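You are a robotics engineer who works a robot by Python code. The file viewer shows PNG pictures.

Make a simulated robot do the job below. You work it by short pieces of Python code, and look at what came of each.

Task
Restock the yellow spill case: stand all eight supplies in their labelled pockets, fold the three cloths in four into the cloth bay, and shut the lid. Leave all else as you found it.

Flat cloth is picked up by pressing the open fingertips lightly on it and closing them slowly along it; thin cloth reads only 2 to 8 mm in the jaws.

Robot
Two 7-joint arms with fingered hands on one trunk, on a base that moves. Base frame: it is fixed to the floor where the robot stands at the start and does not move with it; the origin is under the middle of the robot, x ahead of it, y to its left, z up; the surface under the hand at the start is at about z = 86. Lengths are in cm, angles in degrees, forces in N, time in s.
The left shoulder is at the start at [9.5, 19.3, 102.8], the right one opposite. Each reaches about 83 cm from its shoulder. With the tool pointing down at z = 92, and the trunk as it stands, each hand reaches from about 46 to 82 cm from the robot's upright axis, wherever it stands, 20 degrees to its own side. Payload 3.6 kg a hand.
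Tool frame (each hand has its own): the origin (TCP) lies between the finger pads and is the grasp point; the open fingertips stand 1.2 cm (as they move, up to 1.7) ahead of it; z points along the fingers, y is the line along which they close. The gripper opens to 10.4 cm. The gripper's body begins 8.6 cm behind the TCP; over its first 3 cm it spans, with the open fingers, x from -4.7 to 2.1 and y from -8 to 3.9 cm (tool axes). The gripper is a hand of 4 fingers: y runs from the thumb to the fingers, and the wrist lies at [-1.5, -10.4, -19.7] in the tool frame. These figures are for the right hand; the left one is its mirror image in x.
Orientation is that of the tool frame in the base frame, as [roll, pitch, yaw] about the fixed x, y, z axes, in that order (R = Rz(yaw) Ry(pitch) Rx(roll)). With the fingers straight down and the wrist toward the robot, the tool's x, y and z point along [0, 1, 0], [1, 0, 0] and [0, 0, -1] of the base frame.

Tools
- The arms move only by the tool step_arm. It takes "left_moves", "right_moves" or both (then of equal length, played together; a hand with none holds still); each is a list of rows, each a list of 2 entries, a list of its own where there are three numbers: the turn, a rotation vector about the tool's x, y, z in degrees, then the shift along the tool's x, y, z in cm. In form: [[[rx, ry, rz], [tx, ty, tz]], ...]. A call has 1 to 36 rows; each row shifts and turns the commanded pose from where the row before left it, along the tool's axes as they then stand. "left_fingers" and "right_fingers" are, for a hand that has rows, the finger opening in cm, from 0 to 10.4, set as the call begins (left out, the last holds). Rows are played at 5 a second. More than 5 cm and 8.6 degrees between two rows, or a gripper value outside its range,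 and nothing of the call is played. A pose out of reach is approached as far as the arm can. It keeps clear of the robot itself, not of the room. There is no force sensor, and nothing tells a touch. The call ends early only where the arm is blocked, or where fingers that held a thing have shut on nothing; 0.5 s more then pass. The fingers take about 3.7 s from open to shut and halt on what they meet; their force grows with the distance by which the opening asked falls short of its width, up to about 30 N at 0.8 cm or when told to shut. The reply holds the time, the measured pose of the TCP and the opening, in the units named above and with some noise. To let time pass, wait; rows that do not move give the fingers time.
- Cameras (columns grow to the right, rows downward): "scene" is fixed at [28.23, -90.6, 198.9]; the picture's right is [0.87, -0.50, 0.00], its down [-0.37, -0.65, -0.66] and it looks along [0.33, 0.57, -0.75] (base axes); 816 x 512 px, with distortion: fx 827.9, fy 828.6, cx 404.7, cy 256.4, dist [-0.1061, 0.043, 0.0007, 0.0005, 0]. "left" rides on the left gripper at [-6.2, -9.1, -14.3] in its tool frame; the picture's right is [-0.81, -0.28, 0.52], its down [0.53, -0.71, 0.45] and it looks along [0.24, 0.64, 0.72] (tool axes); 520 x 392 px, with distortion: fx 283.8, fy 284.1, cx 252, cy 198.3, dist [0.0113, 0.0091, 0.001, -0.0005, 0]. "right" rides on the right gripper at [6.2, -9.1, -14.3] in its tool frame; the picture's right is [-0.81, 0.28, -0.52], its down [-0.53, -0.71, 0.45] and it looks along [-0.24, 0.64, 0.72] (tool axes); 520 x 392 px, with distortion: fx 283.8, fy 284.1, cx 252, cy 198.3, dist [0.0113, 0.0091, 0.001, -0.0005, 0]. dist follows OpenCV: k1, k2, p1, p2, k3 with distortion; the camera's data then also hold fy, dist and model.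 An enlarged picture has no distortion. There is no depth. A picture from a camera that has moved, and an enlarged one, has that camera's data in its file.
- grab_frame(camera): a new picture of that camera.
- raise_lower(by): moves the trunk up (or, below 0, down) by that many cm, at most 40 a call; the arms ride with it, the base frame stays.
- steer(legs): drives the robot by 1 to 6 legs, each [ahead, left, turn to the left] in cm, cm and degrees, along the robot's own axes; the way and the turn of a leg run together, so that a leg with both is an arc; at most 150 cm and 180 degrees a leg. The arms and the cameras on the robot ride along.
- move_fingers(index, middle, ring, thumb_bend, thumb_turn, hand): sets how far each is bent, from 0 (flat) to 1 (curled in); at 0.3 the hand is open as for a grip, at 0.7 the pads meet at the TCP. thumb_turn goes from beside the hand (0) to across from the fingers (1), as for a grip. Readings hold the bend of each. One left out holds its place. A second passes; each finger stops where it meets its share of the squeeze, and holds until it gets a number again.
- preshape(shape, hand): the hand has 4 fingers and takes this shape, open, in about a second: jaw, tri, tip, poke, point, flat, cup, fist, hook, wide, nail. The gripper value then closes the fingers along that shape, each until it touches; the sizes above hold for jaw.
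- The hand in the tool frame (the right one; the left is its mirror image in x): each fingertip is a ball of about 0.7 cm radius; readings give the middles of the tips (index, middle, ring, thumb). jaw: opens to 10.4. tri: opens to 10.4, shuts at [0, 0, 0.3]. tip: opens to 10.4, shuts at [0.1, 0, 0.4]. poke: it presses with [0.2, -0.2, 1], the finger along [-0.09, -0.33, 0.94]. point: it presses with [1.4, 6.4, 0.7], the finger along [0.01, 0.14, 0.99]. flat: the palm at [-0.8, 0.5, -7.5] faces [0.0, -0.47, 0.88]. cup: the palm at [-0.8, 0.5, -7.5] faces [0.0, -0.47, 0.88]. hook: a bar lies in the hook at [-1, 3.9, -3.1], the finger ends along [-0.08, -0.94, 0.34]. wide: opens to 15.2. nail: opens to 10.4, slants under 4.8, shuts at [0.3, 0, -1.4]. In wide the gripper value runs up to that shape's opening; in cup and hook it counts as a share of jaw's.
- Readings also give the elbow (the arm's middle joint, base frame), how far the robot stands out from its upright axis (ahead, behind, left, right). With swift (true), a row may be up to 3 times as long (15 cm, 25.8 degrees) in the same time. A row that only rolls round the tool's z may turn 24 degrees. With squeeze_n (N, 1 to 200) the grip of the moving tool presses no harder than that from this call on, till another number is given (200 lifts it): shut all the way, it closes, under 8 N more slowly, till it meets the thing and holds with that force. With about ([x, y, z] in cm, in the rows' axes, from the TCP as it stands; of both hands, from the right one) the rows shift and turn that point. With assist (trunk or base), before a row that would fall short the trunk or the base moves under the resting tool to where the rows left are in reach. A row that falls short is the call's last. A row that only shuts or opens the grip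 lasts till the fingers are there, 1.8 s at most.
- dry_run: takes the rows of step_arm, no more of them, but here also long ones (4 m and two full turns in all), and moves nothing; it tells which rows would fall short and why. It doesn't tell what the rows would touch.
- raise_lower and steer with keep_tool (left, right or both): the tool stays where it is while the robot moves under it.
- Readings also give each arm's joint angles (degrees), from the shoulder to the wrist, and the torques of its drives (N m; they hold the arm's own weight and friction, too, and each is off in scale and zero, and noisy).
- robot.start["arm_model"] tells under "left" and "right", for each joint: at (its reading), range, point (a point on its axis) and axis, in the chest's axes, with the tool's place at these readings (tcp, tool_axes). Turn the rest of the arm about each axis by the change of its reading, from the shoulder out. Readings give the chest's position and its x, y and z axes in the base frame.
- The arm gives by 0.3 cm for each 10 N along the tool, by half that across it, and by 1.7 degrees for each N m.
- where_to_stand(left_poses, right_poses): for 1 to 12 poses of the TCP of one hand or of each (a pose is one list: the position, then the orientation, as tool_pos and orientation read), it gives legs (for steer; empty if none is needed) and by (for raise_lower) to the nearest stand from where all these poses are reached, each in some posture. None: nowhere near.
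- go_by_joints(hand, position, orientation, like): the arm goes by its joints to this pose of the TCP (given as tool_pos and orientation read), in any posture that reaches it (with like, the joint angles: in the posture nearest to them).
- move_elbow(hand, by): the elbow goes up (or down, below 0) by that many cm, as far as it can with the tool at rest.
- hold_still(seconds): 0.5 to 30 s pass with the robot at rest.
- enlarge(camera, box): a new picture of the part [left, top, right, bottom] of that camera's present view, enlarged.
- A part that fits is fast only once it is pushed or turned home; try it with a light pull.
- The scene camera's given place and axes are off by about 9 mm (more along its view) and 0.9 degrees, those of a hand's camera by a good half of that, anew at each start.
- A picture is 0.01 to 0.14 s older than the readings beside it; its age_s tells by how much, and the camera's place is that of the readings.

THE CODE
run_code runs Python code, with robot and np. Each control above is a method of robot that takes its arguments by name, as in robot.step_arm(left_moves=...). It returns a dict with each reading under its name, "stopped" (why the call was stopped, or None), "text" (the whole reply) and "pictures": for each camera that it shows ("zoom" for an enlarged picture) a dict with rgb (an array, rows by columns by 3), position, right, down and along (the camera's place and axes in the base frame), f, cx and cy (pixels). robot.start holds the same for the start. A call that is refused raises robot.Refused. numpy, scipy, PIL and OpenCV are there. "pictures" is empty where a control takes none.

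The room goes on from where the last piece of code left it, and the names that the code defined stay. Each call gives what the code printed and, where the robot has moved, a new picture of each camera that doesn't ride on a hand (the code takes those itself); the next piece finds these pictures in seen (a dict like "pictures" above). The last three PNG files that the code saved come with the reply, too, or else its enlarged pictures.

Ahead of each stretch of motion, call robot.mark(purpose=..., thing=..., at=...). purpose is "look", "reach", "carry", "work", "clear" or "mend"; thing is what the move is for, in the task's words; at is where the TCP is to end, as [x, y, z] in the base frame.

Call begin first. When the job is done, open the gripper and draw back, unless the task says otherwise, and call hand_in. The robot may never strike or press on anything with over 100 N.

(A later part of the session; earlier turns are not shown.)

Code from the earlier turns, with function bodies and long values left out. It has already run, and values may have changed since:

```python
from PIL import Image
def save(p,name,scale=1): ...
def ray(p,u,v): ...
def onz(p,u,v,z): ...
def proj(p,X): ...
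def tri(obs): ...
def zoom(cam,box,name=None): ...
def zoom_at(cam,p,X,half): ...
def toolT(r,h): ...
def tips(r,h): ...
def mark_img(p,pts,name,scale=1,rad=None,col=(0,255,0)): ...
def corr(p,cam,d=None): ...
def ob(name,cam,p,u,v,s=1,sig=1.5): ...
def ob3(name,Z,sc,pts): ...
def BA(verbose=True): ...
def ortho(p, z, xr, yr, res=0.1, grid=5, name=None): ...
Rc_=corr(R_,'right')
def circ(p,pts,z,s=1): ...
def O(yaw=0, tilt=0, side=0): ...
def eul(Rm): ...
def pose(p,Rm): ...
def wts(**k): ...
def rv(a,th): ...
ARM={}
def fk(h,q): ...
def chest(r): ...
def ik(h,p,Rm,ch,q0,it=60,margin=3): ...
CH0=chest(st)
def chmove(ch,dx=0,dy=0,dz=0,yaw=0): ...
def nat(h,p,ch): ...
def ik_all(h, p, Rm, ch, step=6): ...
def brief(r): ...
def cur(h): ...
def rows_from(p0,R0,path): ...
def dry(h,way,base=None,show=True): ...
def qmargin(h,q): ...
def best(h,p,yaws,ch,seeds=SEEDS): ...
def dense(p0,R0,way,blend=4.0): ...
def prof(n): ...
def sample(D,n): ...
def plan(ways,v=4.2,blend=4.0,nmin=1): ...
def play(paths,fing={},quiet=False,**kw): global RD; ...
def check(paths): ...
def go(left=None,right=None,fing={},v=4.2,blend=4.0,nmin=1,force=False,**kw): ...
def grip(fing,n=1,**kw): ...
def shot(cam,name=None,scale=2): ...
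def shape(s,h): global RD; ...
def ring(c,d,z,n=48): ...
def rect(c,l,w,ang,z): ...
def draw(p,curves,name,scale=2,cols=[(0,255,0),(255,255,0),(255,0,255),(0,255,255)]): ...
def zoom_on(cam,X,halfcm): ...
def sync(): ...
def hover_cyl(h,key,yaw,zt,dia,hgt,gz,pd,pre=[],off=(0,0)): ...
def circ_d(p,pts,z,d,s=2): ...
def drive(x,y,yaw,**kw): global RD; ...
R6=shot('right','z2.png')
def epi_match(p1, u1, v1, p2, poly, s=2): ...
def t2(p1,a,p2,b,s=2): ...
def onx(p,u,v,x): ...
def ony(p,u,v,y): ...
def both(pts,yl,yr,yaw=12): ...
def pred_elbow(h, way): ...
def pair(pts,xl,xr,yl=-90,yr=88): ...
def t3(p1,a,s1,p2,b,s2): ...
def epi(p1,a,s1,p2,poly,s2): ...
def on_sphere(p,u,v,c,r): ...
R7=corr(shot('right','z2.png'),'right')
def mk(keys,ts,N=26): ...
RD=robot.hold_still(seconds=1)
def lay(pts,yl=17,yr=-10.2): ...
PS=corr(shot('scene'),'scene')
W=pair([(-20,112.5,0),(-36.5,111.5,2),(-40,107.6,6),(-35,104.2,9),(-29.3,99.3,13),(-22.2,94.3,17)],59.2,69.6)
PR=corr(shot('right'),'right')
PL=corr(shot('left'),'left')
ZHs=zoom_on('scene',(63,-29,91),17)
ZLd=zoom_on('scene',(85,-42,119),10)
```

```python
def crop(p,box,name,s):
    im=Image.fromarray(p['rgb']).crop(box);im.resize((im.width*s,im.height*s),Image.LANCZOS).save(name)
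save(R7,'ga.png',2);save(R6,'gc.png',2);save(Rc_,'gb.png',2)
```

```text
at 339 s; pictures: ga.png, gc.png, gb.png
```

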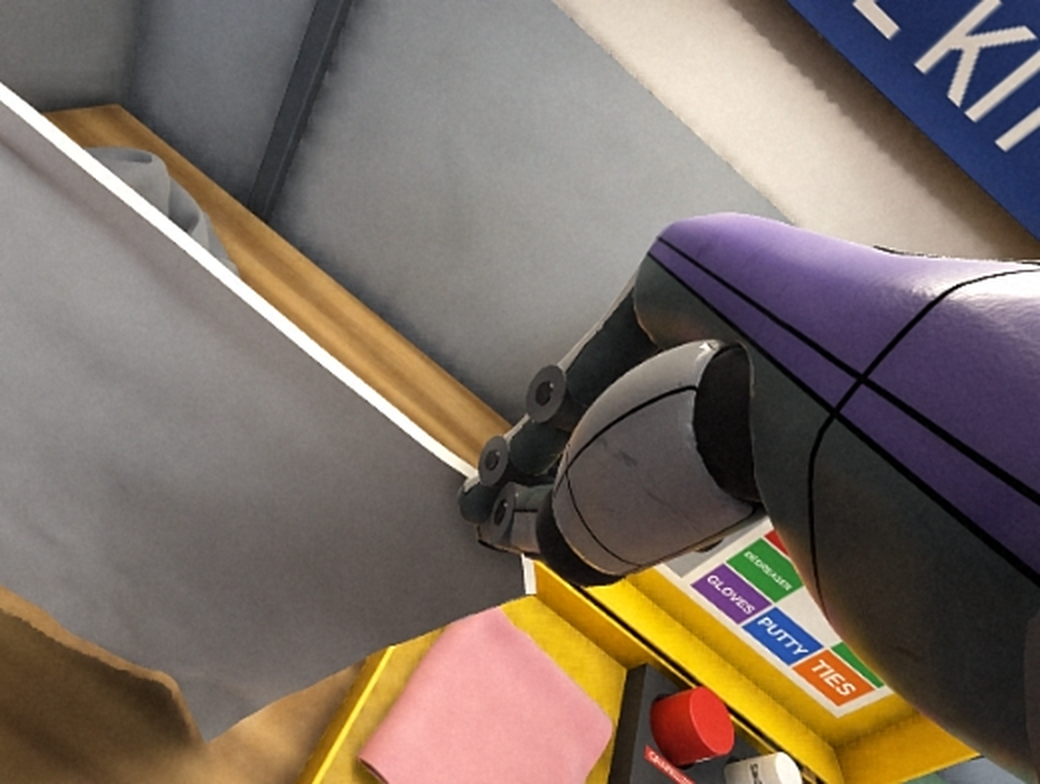

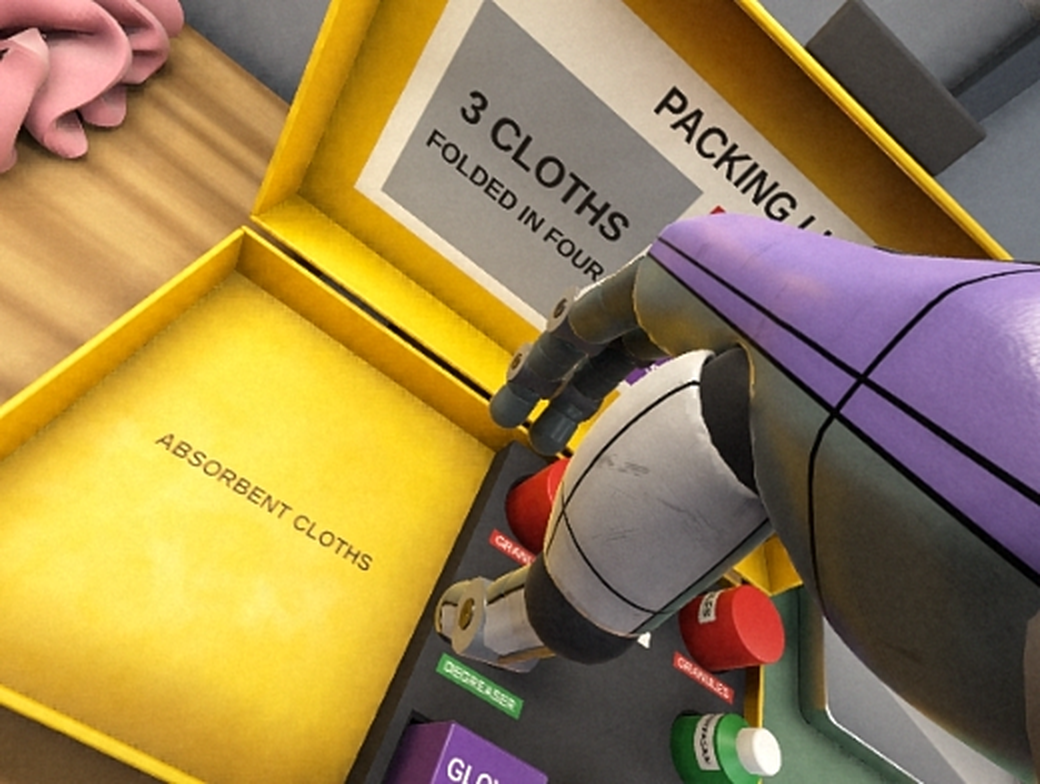

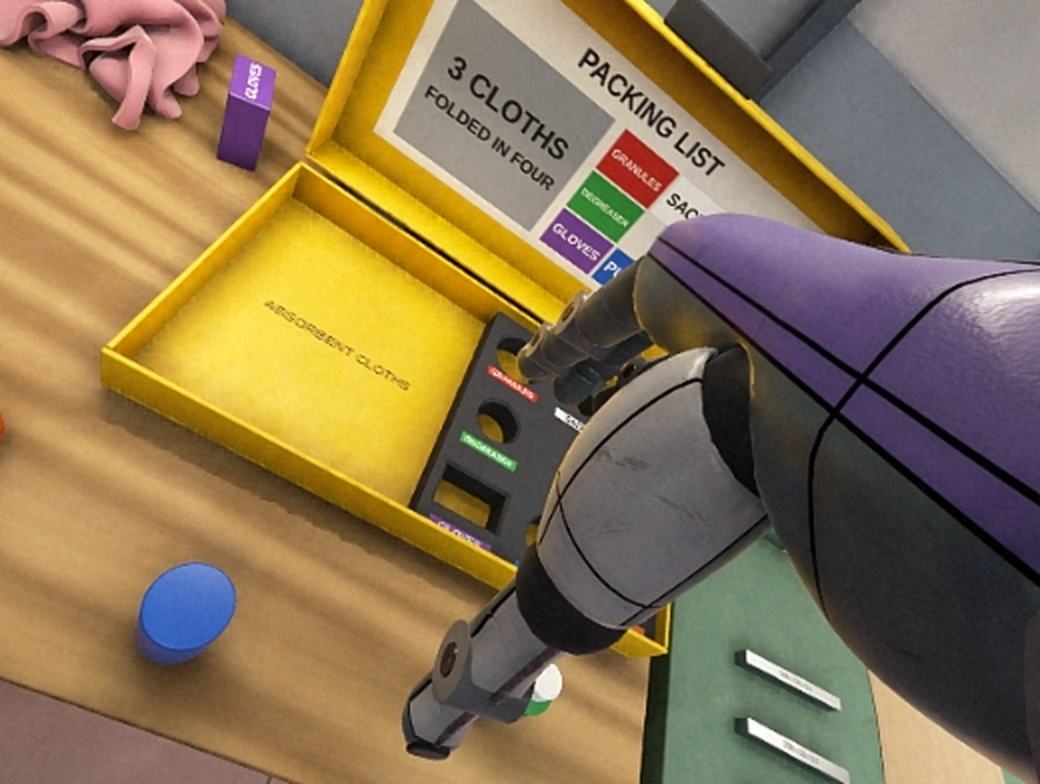

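```python
for a,b in [((852,-3),(522,80)),((988,137),(932,482)),((806,45),(478,200)),((938,176),(880,596))]:
    print(t3(R6,a,2,ZLd,b,1.6))
print(t3(Rc_,(772,70),2,ZLd,(932,482),1.6))
# rim and back edge of the front wall
for a in [(400,292),(700,600),(930,810)]:
    print('rim',epi(ZLd,a,1.6,R6,[(742,0),(870,125),(1010,260)],2)[:2])
for a in [(975,468),(565,66)]: print('tab back',onz(ZLd,a[0]/1.6,a[1]/1.6,121.0))
for a in [(985,472),(1300,790),(500,0)]: print('wall back',onz(ZLd,a[0]/1.6,a[1]/1.6,117.6))
print(t3(R6,(252,215),2,PS,(892,560),2),t3(R6,(243,228),2,PS,(889,569),2))
```

```text
(array([ 85.99, -36.73, 121.57]), 0.29)
(array([ 86.  , -46.63, 121.75]), 0.22)
(array([ 85.57, -36.77, 119.18]), 0.37)
(array([ 85.6 , -46.68, 119.39]), 0.23)
(array([ 86.46, -46.29, 121.09]), 0.19)
rim (0.02, array([ 82.85, -38.36, 119.41]))
rim (0.03, array([ 82.94, -45.65, 119.49]))
rim (0.05, array([ 83.2 , -50.62, 119.58]))
tab back [ 87.12 -46.55 121.  ]
tab back [ 87.   -36.78 121.  ]
wall back [ 89.77 -44.76 117.6 ]
wall back [ 89.73 -52.03 117.6 ]
wall back [ 89.58 -32.67 117.6 ]
(array([ 78.2 , -16.11,  92.23]), 0.24) (array([ 78.22, -15.72,  90.56]), 0.2)
at 339 s; pictures: none, as the robot has not moved
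```

```python
HY=np.radians(1.4)
def lidpose(th,r=29.9,n=3.2,y=-41.2,tilt=None,H=(78.8,91.3)):
    a=np.radians(th);rad=np.array([-np.cos(a),np.sin(a)]);nor=np.array([np.sin(a),np.cos(a)])
    d=r*rad+n*nor
    t=np.interp(th,[0,50,99],[60,42,24]) if tilt is None else tilt
    return np.array([H[0]+d[0]*np.cos(HY),y+d[0]*np.sin(HY),H[1]+d[1]]),O(1.4,t)
pH,RH=lidpose(99)
wr=[((69.6,-20.7,95),O(88,-17)),((69.5,-21,102),O(86,-12)),((70,-30,116),O(50,5)),((77,-40,126.5),O(12,22)),(pH-5.5*RH[:,2],RH)]
arc=[lidpose(t) for t in np.linspace(99,0,12)]
dry('right',wr+arc)
q=np.array(RD['right_joint angles'])
for p_,R_2 in wr+arc:
    q,e,P_=ik('right',p_,R_2,chest(RD),q,it=40);print(np.round(p_,1),np.round(q).astype(int),round(e,2),np.round(P_[3]))
```

```text
right right hand would fall short: row 13, 14, 15, 16, 17 (row 13: joint 4 at its end (1 is at the shoulder); short by 3.5 cm and 2.0 degrees; another posture of the arm reaches the last pose; with assist the robot looks for a place from which the rows are in reach)
[ 69.6 -20.7  95. ] [111  25 -79  59  96 -82 -50] 0.0 [ 47. -40. 115.]
[ 69.5 -21.  102. ] [116  27 -74  60  99 -86 -48] 0.0 [ 46. -42. 118.]
[ 70 -30 116] [121  47 -62  77  96 -80 -14] 0.0 [ 41. -52. 120.]
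[ 77.  -40.  126.5] [126  50 -57  74  69 -72  13] 0.0 [ 40. -53. 123.]
[ 84.4 -41.1 125.4] [126  38 -56  55  55 -67  15] 0.0 [ 43. -48. 123.]
[ 86.6 -41.  120.3] [119  37 -53  53  52 -61  14] 0.0 [ 44. -47. 120.]
[ 82.  -41.1 121.2] [114  47 -51  75  50 -65  24] 0.0 [ 41. -52. 118.]
[ 77.3 -41.2 121.3] [110  56 -49  92  49 -67  32] 0.0 [ 38. -56. 117.]
[ 72.6 -41.4 120.7] [105  65 -47 107  48 -66  41] 0.0 [ 34. -59. 116.]
[ 68.1 -41.5 119.4] [ 98  75 -46 120  45 -62  50] 0.0 [ 29. -61. 116.]
[ 63.8 -41.6 117.4] [ 90  87 -45 132  38 -56  62] 0.0 [ 23. -63. 118.]
[ 59.9 -41.7 114.7] [ 85  98 -49 141  23 -49  79] 0.25 [ 18. -64. 121.]
[ 56.5 -41.7 111.5] [ 93 106 -69 141   6 -34  92] 3.12 [ 14. -64. 121.]
[ 53.6 -41.8 107.7] [105 111 -98 141 -38 -30 121] 4.48 [ 11. -64. 119.]
[ 51.4 -41.9 103.6] [  86  106 -103  141  -68  -53  139] 3.96 [ 13. -64. 120.]
[ 49.8 -41.9  99.1] [ 63  98 -96 141 -73 -73 135] 1.94 [ 18. -64. 119.]
[ 48.9 -41.9  94.5] [ 47  91 -86 138 -76 -82 131] 0.0 [ 20. -64. 115.]
at 339 s; pictures: scene
```

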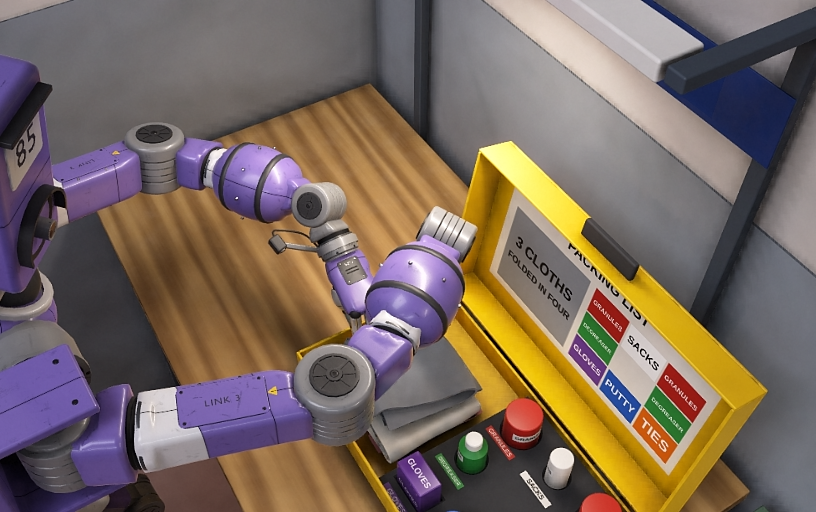

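```python
print(CH0[0],np.degrees(np.arcsin(-CH0[1][2,0])),chest(RD)[0],np.degrees(np.arcsin(-chest(RD)[1][2,0])))
cp,cR=chest(RD)
for dz,dx in ((10,-2),(13,-2.7),(10,-5)):
    ch=(cp+[dx,0,dz],cR)
    def lp(t):
        p,_=lidpose(t);return p,O(np.interp(t,[0,60,99],[14,10,1.4]),np.interp(t,[0,50,99],[58,40,27]))
    q=np.array([119,37,-53,53,52,-61,14.]);print(dz,dx)
    for t in np.linspace(99,0,9):
        p_,R_2=lp(t);q,e,P_=ik('right',p_,R_2,ch,q,it=40);print(round(t),np.round(q).astype(int),round(e,2),np.round(P_[3]))
print(robot.where_to_stand(right_poses=[list(map(float,np.r_[lp(t)[0],eul(lp(t)[1])])) for t in np.linspace(99,0,8)])['text'])
```

```text
[  7.87  -0.   104.02] 36.45562290339678 [ 12.9  -13.66 118.58] 27.451654518514648
10 -2
99 [106  39 -52  58  47 -49  19] 0.0 [ 41. -48. 124.]
87 [ 98  52 -49  83  45 -52  29] 0.0 [ 36. -54. 122.]
74 [ 89  65 -45 102  44 -49  38] 0.0 [ 31. -59. 122.]
62 [ 76  79 -42 117  37 -39  51] 0.0 [ 24. -62. 124.]
50 [ 64  94 -45 129   7 -31  86] 0.0 [ 19. -64. 129.]
37 [ 71 100 -69 136 -33 -35 119] 0.0 [ 16. -64. 131.]
25 [ 65  99 -83 135 -62 -48 137] 0.0 [ 16. -64. 130.]
12 [ 50  92 -83 127 -79 -62 144] 0.0 [ 18. -64. 126.]
0 [ 37  80 -77 113 -90 -70 149] 0.0 [ 19. -63. 120.]
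13 -2.7
99 [104  38 -52  56  46 -45  19] 0.0 [ 41. -48. 126.]
87 [ 95  52 -49  82  43 -48  30] 0.0 [ 36. -54. 124.]
74 [ 85  64 -46 101  40 -45  39] 0.0 [ 30. -59. 124.]
62 [ 71  77 -41 116  31 -37  54] 0.0 [ 24. -62. 126.]
50 [ 54  91 -40 127  -1 -31  91] 0.0 [ 19. -64. 131.]
37 [ 55  97 -59 132 -41 -38 124] 0.0 [ 17. -64. 133.]
25 [ 49  95 -71 130 -65 -51 138] 0.0 [ 17. -64. 131.]
12 [ 38  87 -72 121 -81 -62 145] 0.0 [ 18. -63. 126.]
0 [ 30  75 -70 106 -93 -68 151] 0.0 [ 18. -62. 120.]
10 -5
99 [110  31 -51  41  50 -44   9] 0.0 [ 40. -44. 126.]
87 [100  47 -49  73  46 -49  23] 0.0 [ 36. -52. 123.]
74 [ 91  60 -45  94  45 -48  32] 0.0 [ 30. -57. 122.]
62 [ 78  73 -41 111  40 -40  44] 0.0 [ 24. -61. 122.]
50 [ 60  86 -37 123  16 -31  72] 0.0 [ 18. -63. 126.]
37 [ 56  96 -52 131 -29 -33 116] 0.0 [ 15. -64. 129.]
25 [ 54  96 -68 131 -58 -45 135] 0.0 [ 15. -64. 129.]
12 [ 44  89 -71 124 -76 -57 144] 0.0 [ 16. -64. 125.]
0 [ 35  78 -70 111 -90 -64 150] 0.0 [ 16. -62. 119.]
legs: [[15.0, 7.5, 0.0]]
by: 0.0
at 339 s; pictures: scene
```

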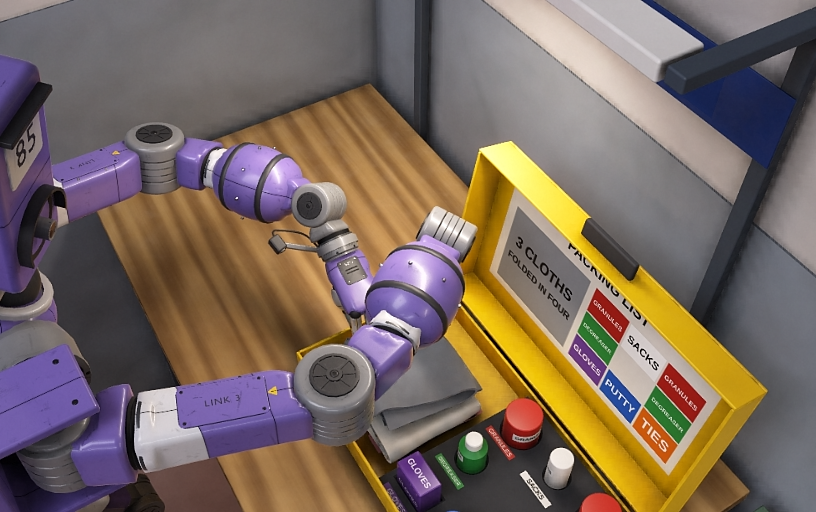

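```python
robot.mark(purpose="clear",thing="grey cloth",at=[59.2,-20.3,107])
grip({'left':3.4,'right':3.4})
W=pair([(-20.3,94.8,17)],59.2,69.6)
go(**W,v=1.2)
RD=robot.raise_lower(by=12);brief(RD);sync()
PR=corr(shot('right'),'right');save(PR,'gc.png',2)
PL=corr(shot('left'),'left');save(PL,'ga.png',2)
ZHs=zoom_on('scene',(63,-29,91),17);save(ZHs,'gb.png',1.6)
```

```text
left at [ 59.34 -22.25  94.46] err [ 0.14 -0.05  0.16] ang 0.3 w 3.59 q [104  19 -84  79 116 -48 -50] elb [42.0, 15.5, 111.0]
right at [ 69.53 -22.33  94.14] err [-0.07 -0.13 -0.16] ang 0.2 w 3.66 q [114  27 -87  60 103 -77 -52] elb [46.3, -41.9, 116.2]
left at [ 59.26 -20.34  94.98] err [ 0.06 -0.04  0.18] ang 0.3 w 3.59 q [104  22 -83  82 116 -49 -51] elb [41.5, 17.1, 111.1]
right at [ 69.52 -20.44  94.69] err [-0.08 -0.14 -0.11] ang 0.2 w 3.55 q [116  25 -89  59 104 -77 -51] elb [46.7, -40.6, 116.8]
t 342.8 stopped None base [8.14, -13.97, 5.0]
left [59.35, -20.36, 106.67] [162.4, 0.3, -0.2] w 3.59 tri q [70.0, 5.2, -46.4, 58.0, 90.2, -74.9, -60.2] elb [35.4, 8.3, 117.6]
right [69.62, -20.35, 109.28] [-163.5, 2.2, 177.8] w 3.55 tri q [94.5, 3.3, -55.5, 16.4, 74.7, -87.0, -72.7] elb [41.5, -29.9, 130.2]
at 343 s; pictures: scene, gc.png, ga.png, gb.png
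```

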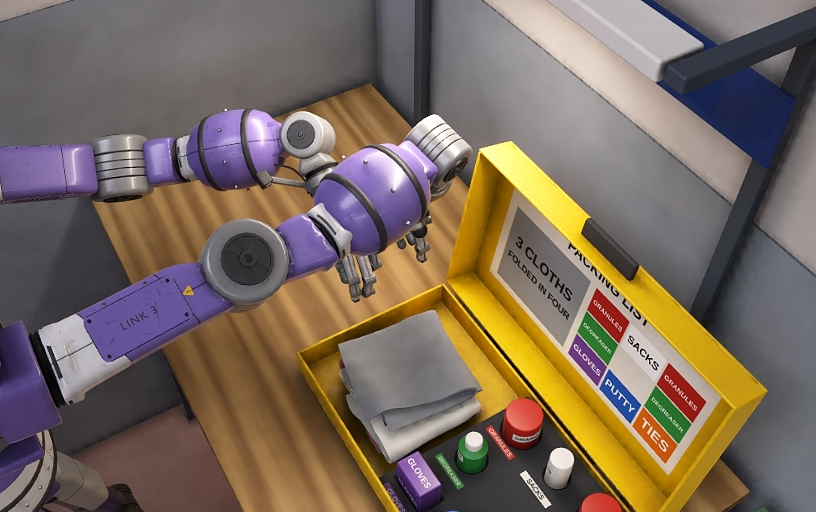

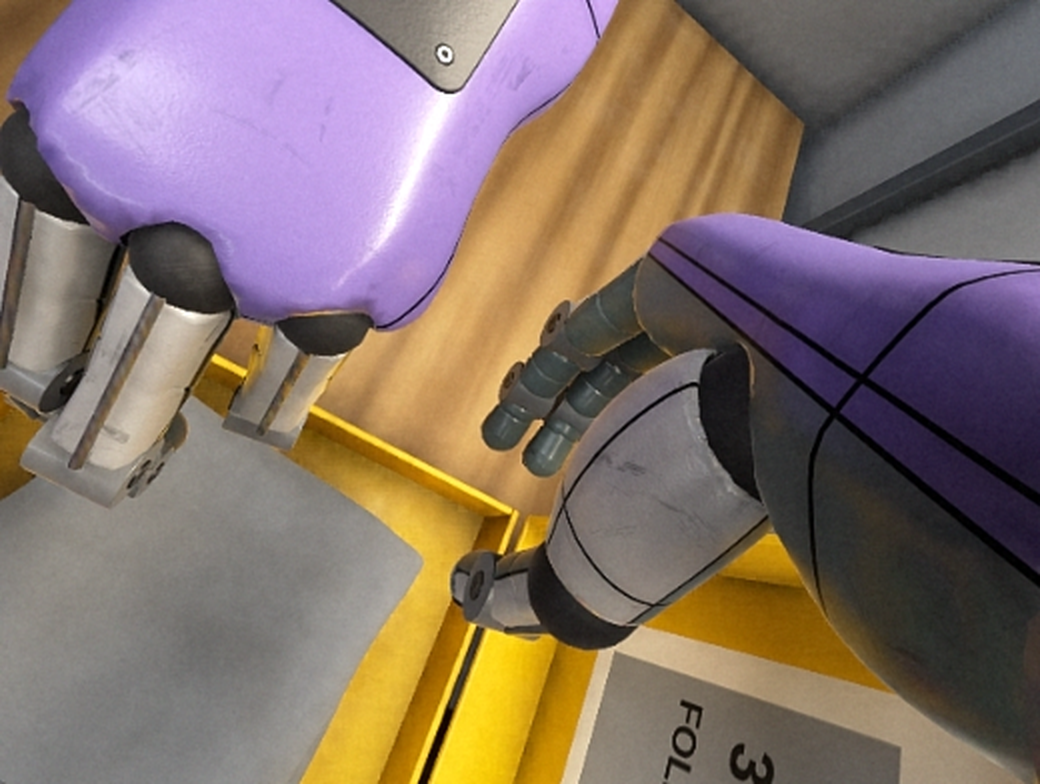

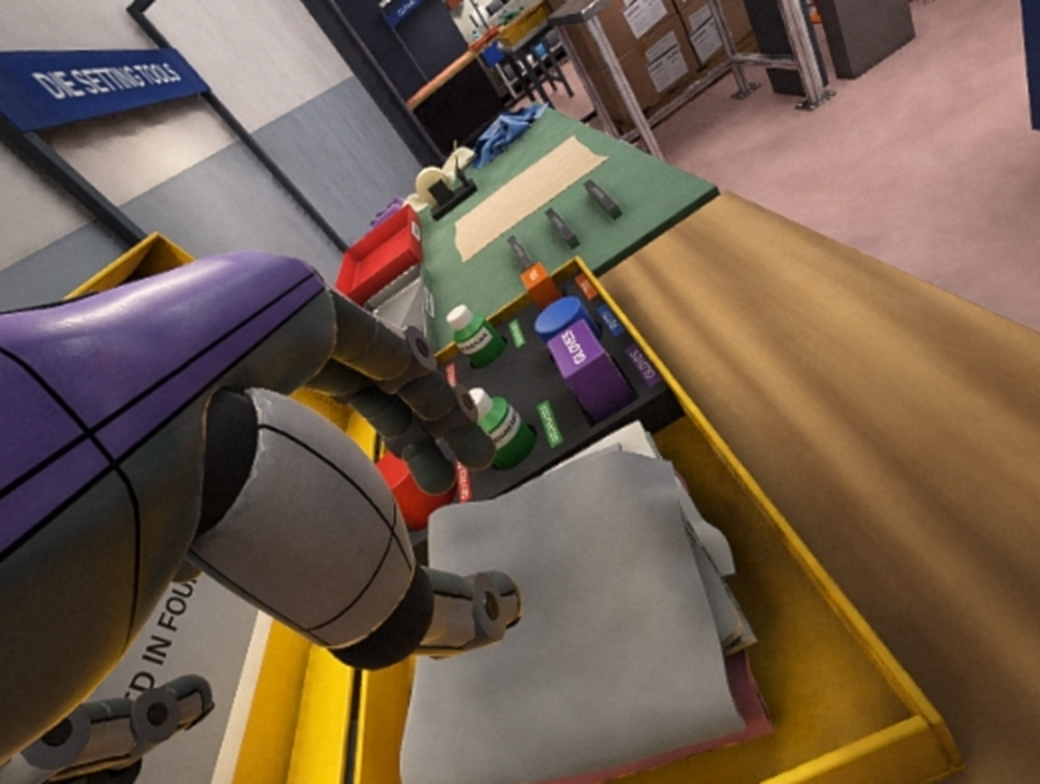

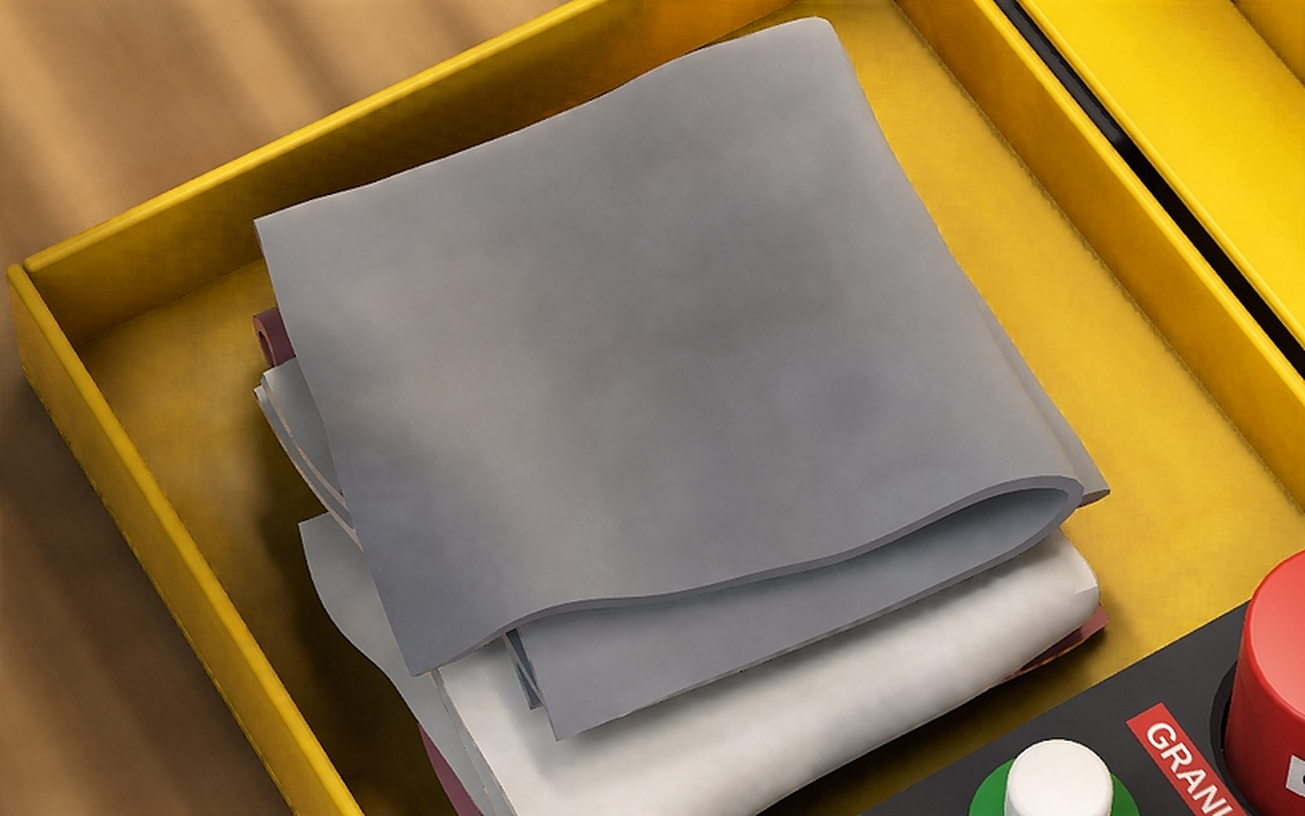

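```python
print(t3(ZHs,(255,219),1.6,PL,(746,730),2), t3(ZHs,(825,18),1.6,PR,(423,560),2), t3(ZHs,(413,676),1.6,PL,(677,470),2), t3(ZHs,(557,740),1.6,PL,(620,447),2))
print(RD['chest position'],np.degrees(np.arcsin(-chest(RD)[1][2,0])),RD['trunk travel left (down, up)'])
ch=chest(RD);print(ch[0]+ch[1]@ARM['right']['pt'][1])
def lp(t,**k):
    p,_=lidpose(t,**k);return p,O(np.interp(t,[0,60,99],[8,5,1.4]),np.interp(t,[0,50,99],[60,42,30]))
pH,RH=lp(99)
wr=[((69,-28,118),O(55,0)),((76,-40,126),O(14,24)),(pH-5.5*RH[:,2],RH)]
arc=[lp(t) for t in np.linspace(99,0,12)]
dry('right',wr+arc)
q=np.array(RD['right_joint angles'])
for p_,R_2 in wr+arc:
    q,e,P_=ik('right',p_,R_2,chest(RD),q,it=40);print(np.round(p_,1),np.round(q).astype(int),round(e,2),np.round(P_[3]))
```

```text
(array([ 56.75, -18.61,  91.19]), 0.16) (array([ 73.07, -21.26,  92.63]), 0.15) (array([ 53.97, -33.04,  90.96]), 0.13) (array([ 56.26, -36.72,  91.6 ]), 0.3)
[6.85, -14.19, 131.05] 8.557391212462123 [-53.0, 0.6]
[ 10.47 -33.21 130.75]
right every row is in reach
[ 69 -28 118] [ 88  34 -53  62  84 -80 -28] 0.0 [ 39. -47. 128.]
[ 76 -40 126] [ 86  49 -50  75  63 -56  10] 0.0 [ 34. -53. 128.]
[ 83.9 -41.1 125.1] [ 88  37 -52  56  45 -46  19] 0.0 [ 38. -48. 128.]
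[ 86.6 -41.  120.3] [ 87  31 -51  42  47 -37  12] 0.0 [ 39. -45. 127.]
[ 82.  -41.1 121.2] [ 79  43 -50  67  40 -43  26] 0.0 [ 36. -51. 125.]
[ 77.3 -41.2 121.3] [ 72  52 -47  85  36 -45  35] 0.0 [ 32. -55. 123.]
[ 72.6 -41.4 120.7] [ 64  60 -44  99  31 -45  44] 0.0 [ 28. -58. 123.]
[ 68.1 -41.5 119.4] [ 54  68 -40 110  24 -43  54] 0.0 [ 24. -60. 123.]
[ 63.8 -41.6 117.4] [ 40  75 -35 120  12 -40  69] 0.0 [ 20. -62. 124.]
[ 59.9 -41.7 114.7] [ 22  82 -28 127  -9 -39  90] 0.0 [ 17. -63. 126.]
[ 56.5 -41.7 111.5] [  6  87 -26 130 -34 -44 112] 0.0 [ 16. -64. 128.]
[ 53.6 -41.8 107.7] [ -2  87 -30 129 -52 -50 124] 0.0 [ 15. -64. 127.]
[ 51.4 -41.9 103.6] [ -8  80 -32 124 -68 -54 131] 0.0 [ 14. -64. 123.]
[ 49.8 -41.9  99.1] [ -9  72 -35 116 -83 -55 137] 0.0 [ 12. -62. 119.]
[ 48.9 -41.9  94.5] [ -3  65 -45 105 -94 -59 145] 0.0 [ 12. -61. 116.]
at 343 s; pictures: scene
```

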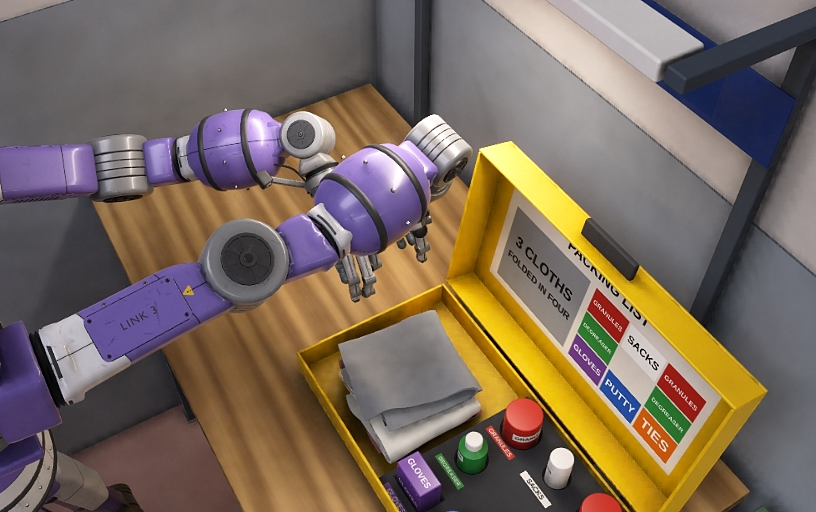

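```python
robot.mark(purpose="reach",thing="lid handle",at=[float(v) for v in pH])
wl=[((56,-8,108),O(-78,17)),((50,5,107),O(-68,17))]
print(pred_elbow('left',wl))
go(left=wl,right=wr,fing={'right':3.2})
PR=corr(shot('right'),'right');save(PR,'gc.png',2)
PL=corr(shot('left'),'left');save(PL,'ga.png',2)
ZLd=zoom_on('scene',(85,-42,121),12);save(ZLd,'gb.png',1.6)
```

```text
[25.  33.5]
left at [ 49.9    5.02 107.35] err [-0.1   0.02  0.35] ang 0.6 w 3.59 q [ 43  50 -28 104  97 -68 -44] elb [19.1, 29.4, 115.0]
right at [ 83.72 -41.2  125.38] err [-0.17 -0.12  0.29] ang 0.4 w 3.0 q [ 83  33 -37  56  38 -50  13] elb [38.3, -46.5, 126.0]
at 346 s; pictures: scene, gc.png, ga.png, gb.png
```

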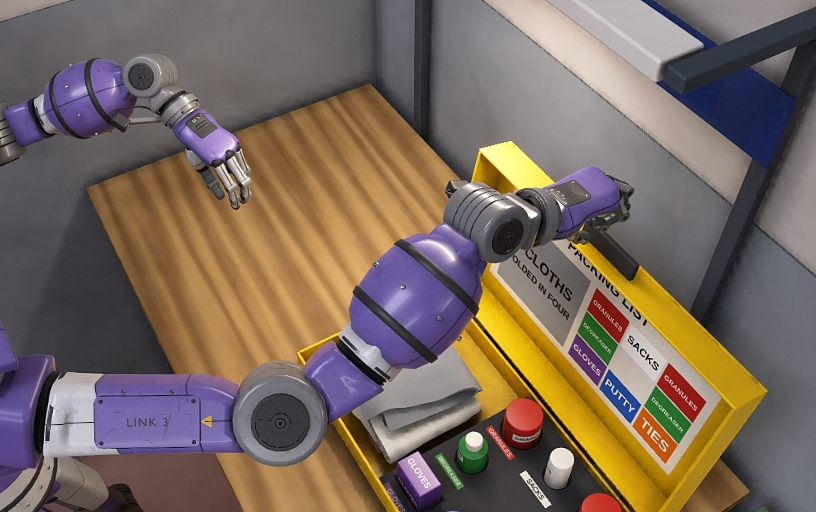

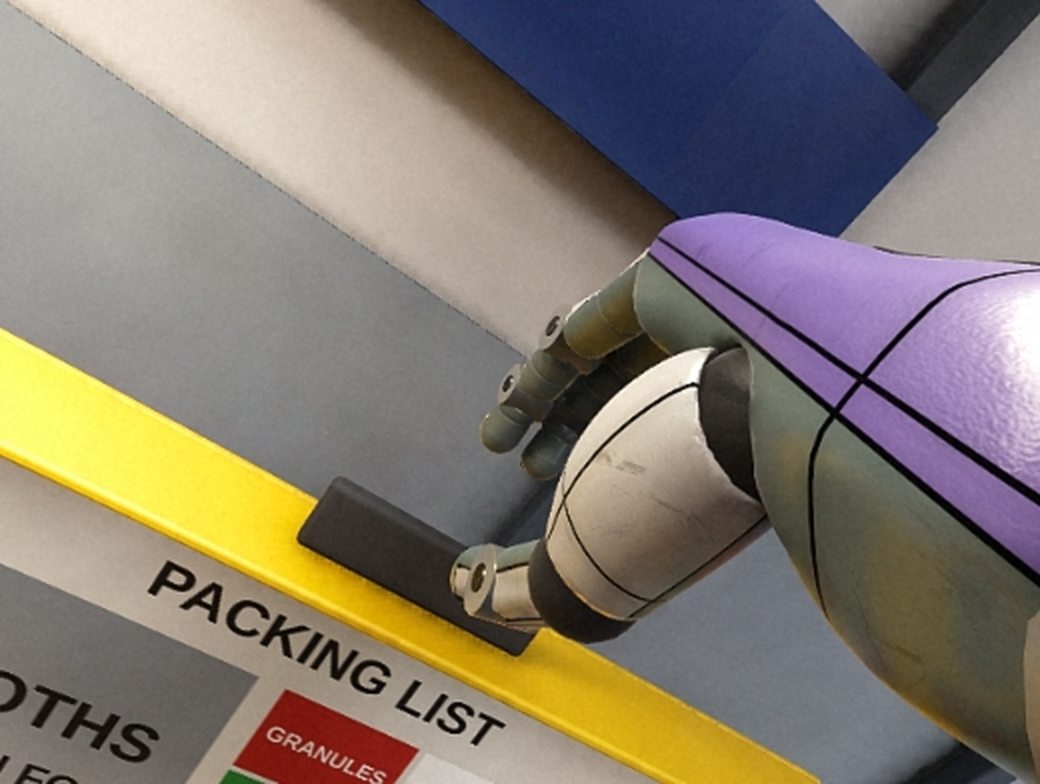

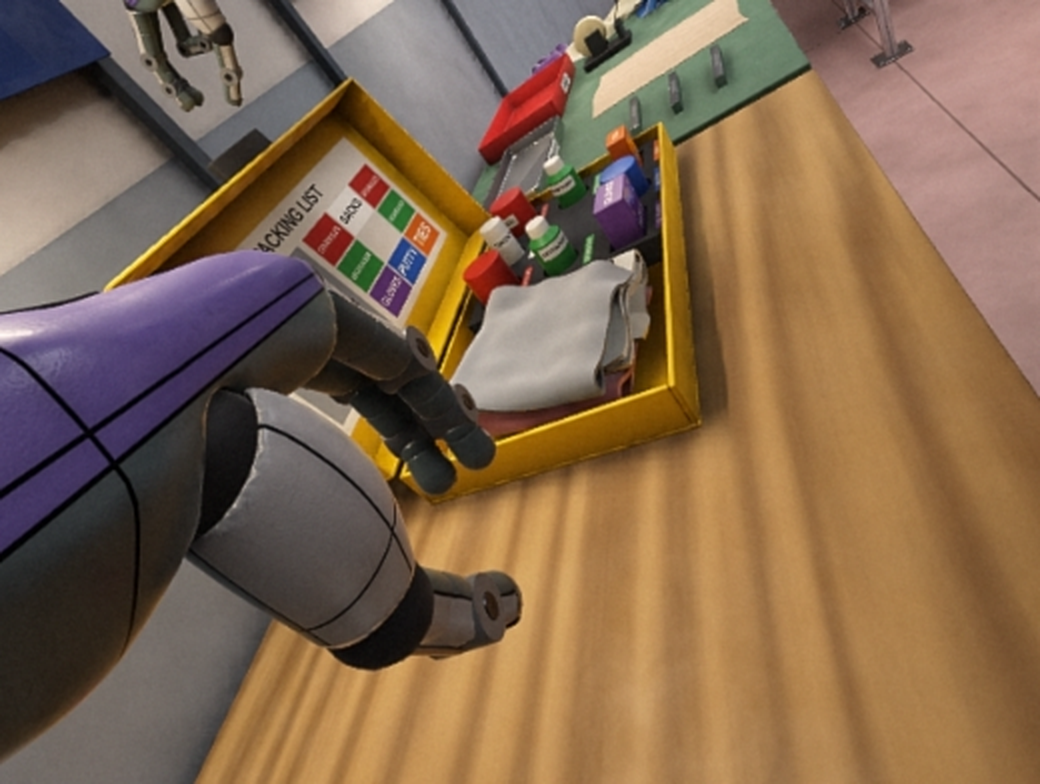

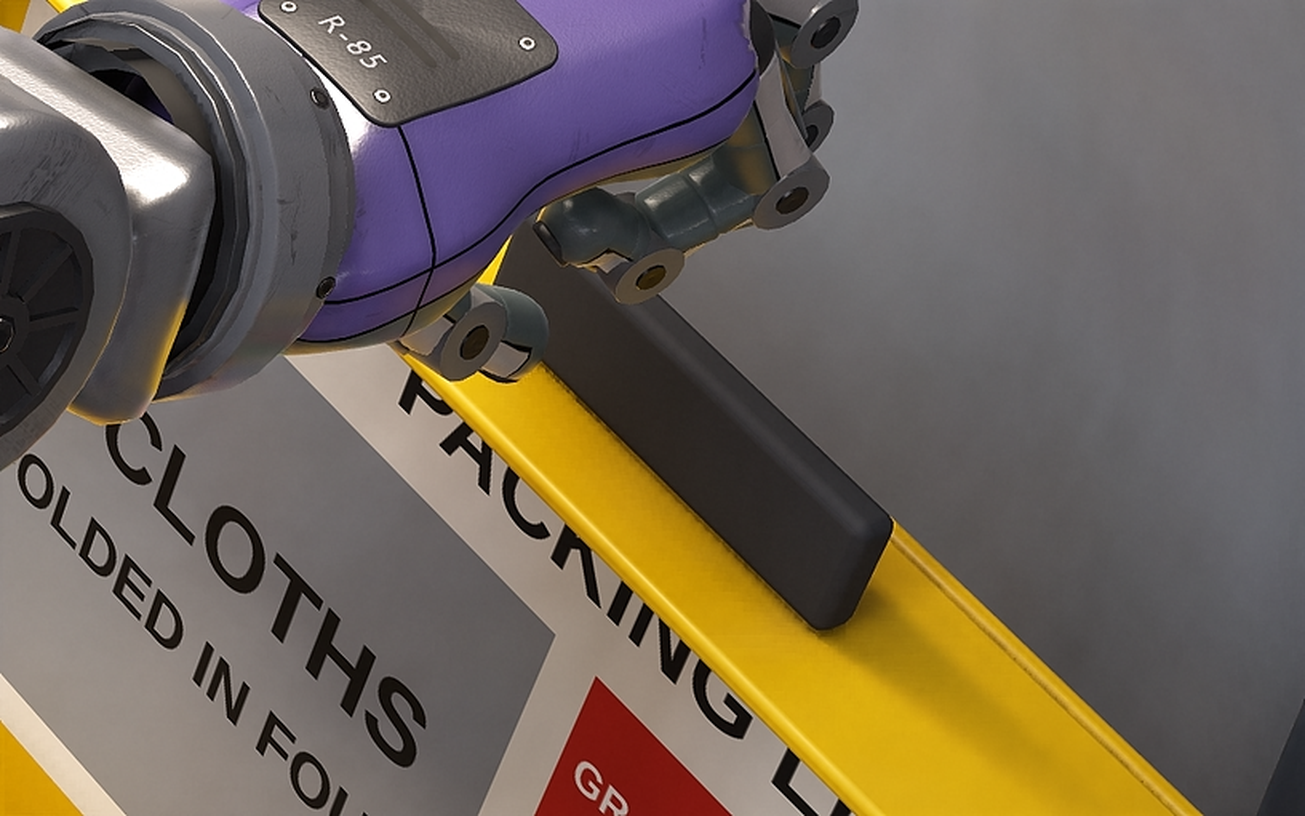

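```python
print(t3(PR,(520,657),2,ZLd,(822,631),1.6))
ZL0=zoom_on('left',(86,-42,121),9);save(ZL0,'ga.png',2)
ZR0=zoom_on('right',(86,-41,120),8);
def box(th,H=(78.8,91.3),r=(28.05,30.7),n=(2.65,3.75),ys=(-36.7,-46.6)):
    return [np.array([lidpose(th,rr,nn,y,H=H)[0] for rr,nn in [(r[0],n[0]),(r[1],n[0]),(r[1],n[1]),(r[0],n[1]),(r[0],n[0])]]) for y in ys]
draw(ZR0,box(99),'gc.png',2);draw(ZL0,box(99),'ga.png',2)
save(zoom_on('scene',(64,-54,92),19),'gb.png',1.6)
```

```text
(array([ 85.96, -46.6 , 118.69]), 0.03)
at 346 s; pictures: gc.png, ga.png, gb.png
```

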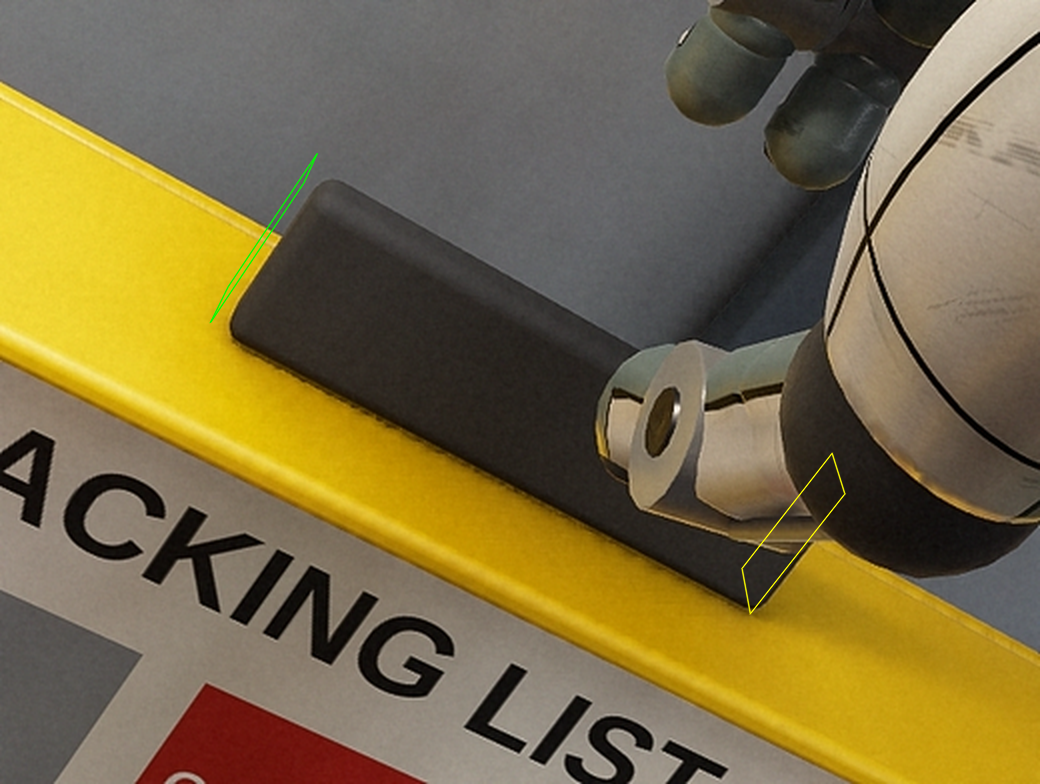

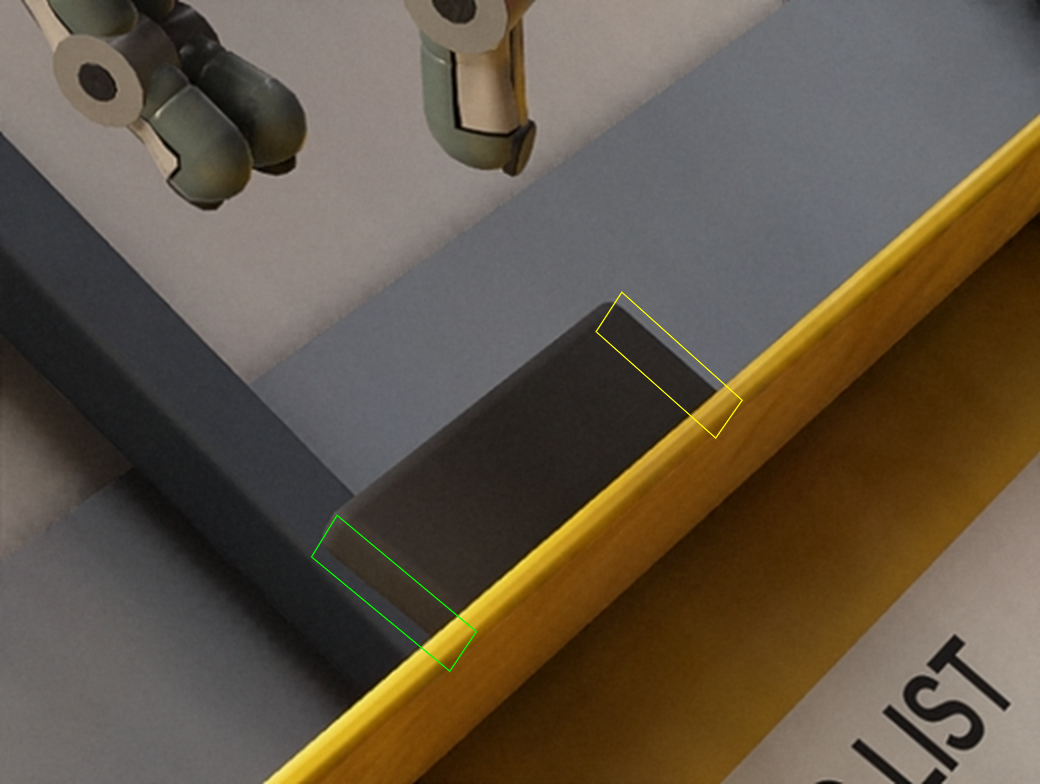

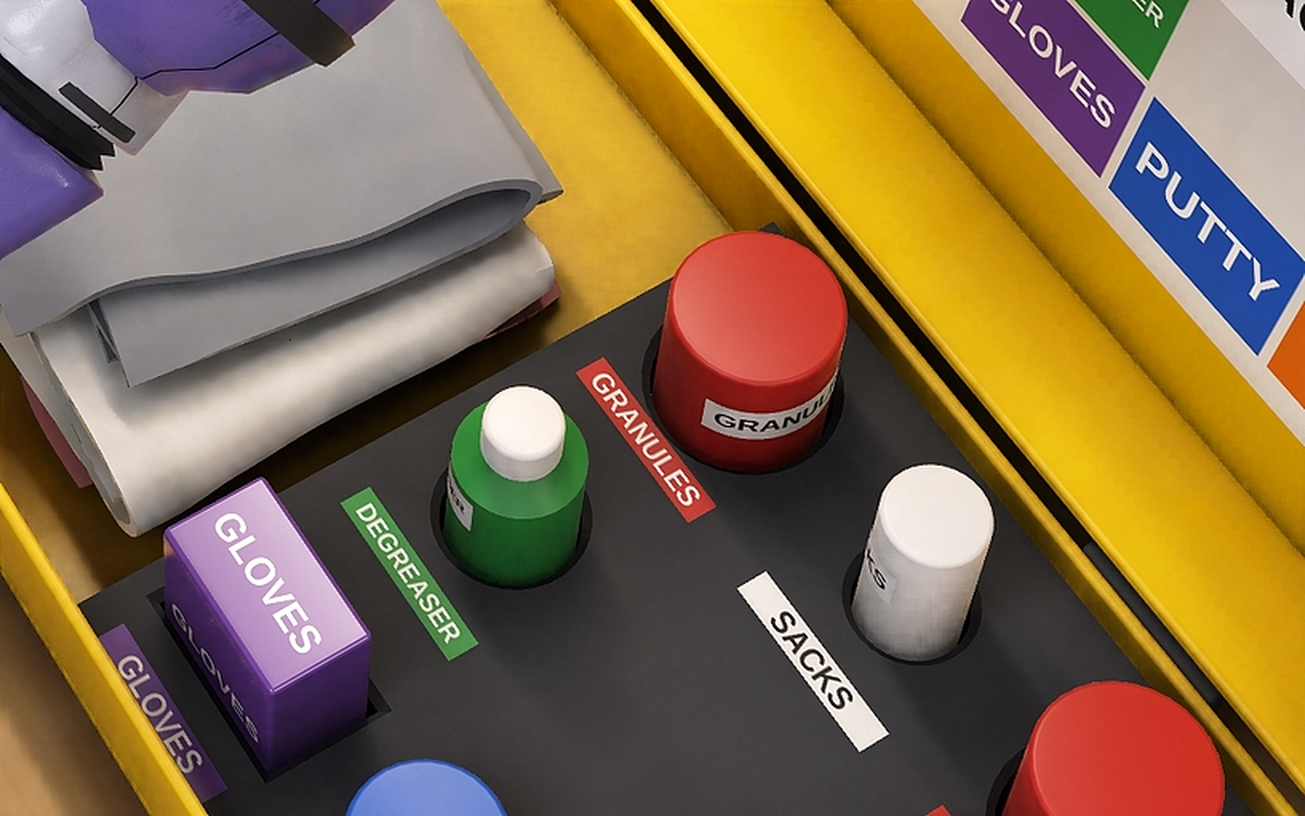

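```python
def lp(t,t0=15,r=29.5,n=3.3):
    p,_=lidpose(t,r,n);R=O(np.interp(t,[0,60,99],[6,4,1.4]),np.interp(t,[0,30,75,99],[68,50,20,t0]))
    return p-0.35*R[:,2],R
for t0 in (8,12,16,20):
    p_,R_2=lp(99,t0);print(t0,end=' ');dry('right',[(p_-4*R_2[:,2],R_2),(p_,R_2)]+[lp(t,t0) for t in np.linspace(92,-1,14)])
    print(np.round(ik('right',p_,R_2,chest(RD),RD['right_joint angles'])[0]))
q=np.array(RD['right_joint angles'])
for t in np.linspace(99,0,12):
    p_,R_2=lp(t,14);q,e,P_=ik('right',p_,R_2,chest(RD),q,it=40);print(round(t),np.round(p_,1),np.round(q).astype(int),round(e,2),np.round(P_[3]),np.round(P_[5]), np.round(p_+R_2@[6.2,-9.1,-14.3],1))
```

```text
8 right right hand would fall short: row 1, 2 (row 1: the arm is stretched; short by 1.2 cm and 10.0 degrees; another posture of the arm reaches the last pose; with assist the robot looks for a place from which the rows are in reach)
[ 98.  20. -49.  20.  50. -54.  -1.]
12 right right hand would fall short: row 1, 2 (row 1: the arm is stretched; short by 0.8 cm and 6.0 degrees; another posture of the arm reaches the last pose; with assist the robot looks for a place from which the rows are in reach)
[ 97.  21. -50.  20.  52. -51.  -2.]
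16 right right hand would fall short: row 1, 2 (row 1: the arm is stretched; short by 0.3 cm and 2.0 degrees; another posture of the arm reaches the last pose; with assist the robot looks for a place from which the rows are in reach)
[ 97.  21. -51.  20.  54. -47.  -2.]
20 right right hand would fall short: row 2 (row 2: the arm is stretched; short by 0.6 cm and 0.0 degrees; another posture of the arm reaches the last pose; with assist the robot looks for a place from which the rows are in reach)
[ 98.  17. -38.  11.  47. -42. -10.]
99 [ 86.6 -41.  120.3] [ 97  21 -47  20  50 -49  -2] 1.95 [ 41. -40. 132.] [ 70. -42. 136.] [ 74.2 -35.1 131.9]
90 [ 82.  -41.1 121.1] [ 90  32 -48  47  49 -58   9] 0.0 [ 39. -46. 129.] [ 67. -43. 137.] [ 69.1 -35.4 132.3]
81 [ 77.3 -41.2 121.3] [ 82  44 -48  71  49 -61  21] 0.0 [ 36. -51. 126.] [ 61. -43. 137.] [ 63.9 -35.6 132. ]
72 [ 72.7 -41.4 120.7] [ 76  55 -48  89  47 -60  31] 0.0 [ 31. -56. 125.] [ 56. -44. 135.] [ 58.6 -35.9 130.6]
63 [ 68.2 -41.5 119.4] [ 66  65 -46 106  40 -54  43] 0.0 [ 26. -59. 124.] [ 50. -44. 132.] [ 53.1 -36.3 127.7]
54 [ 63.9 -41.6 117.4] [ 52  75 -43 118  26 -46  60] 0.0 [ 21. -62. 125.] [ 44. -45. 128.] [ 48.  -36.5 124.2]
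45 [ 60.1 -41.7 114.8] [ 36  83 -39 126   1 -42  84] 0.0 [ 18. -63. 127.] [ 40. -45. 123.] [ 43.5 -36.8 119.9]
36 [ 56.6 -41.8 111.6] [ 21  87 -40 130 -29 -45 109] 0.0 [ 16. -64. 128.] [ 35. -45. 118.] [ 39.6 -37.  114.9]
27 [ 53.7 -41.8 107.8] [ 11  86 -43 129 -53 -53 124] 0.0 [ 15. -64. 126.] [ 32. -45. 112.] [ 36.4 -37.2 109.5]
18 [ 51.5 -41.9 103.7] [  2  79 -44 123 -71 -59 132] 0.0 [ 14. -63. 123.] [ 29. -45. 106.] [ 34.  -37.3 103.8]
9 [ 49.9 -41.9  99.3] [ -1  70 -45 113 -87 -63 139] 0.0 [ 13. -62. 118.] [ 28. -46.  99.] [ 32.5 -37.4  97.8]
0 [ 49.  -42.   94.7] [  3  61 -53  98 -98 -70 148] 0.0 [ 13. -59. 114.] [ 27. -46.  92.] [ 31.8 -37.5  91.7]
at 346 s; pictures: scene
```

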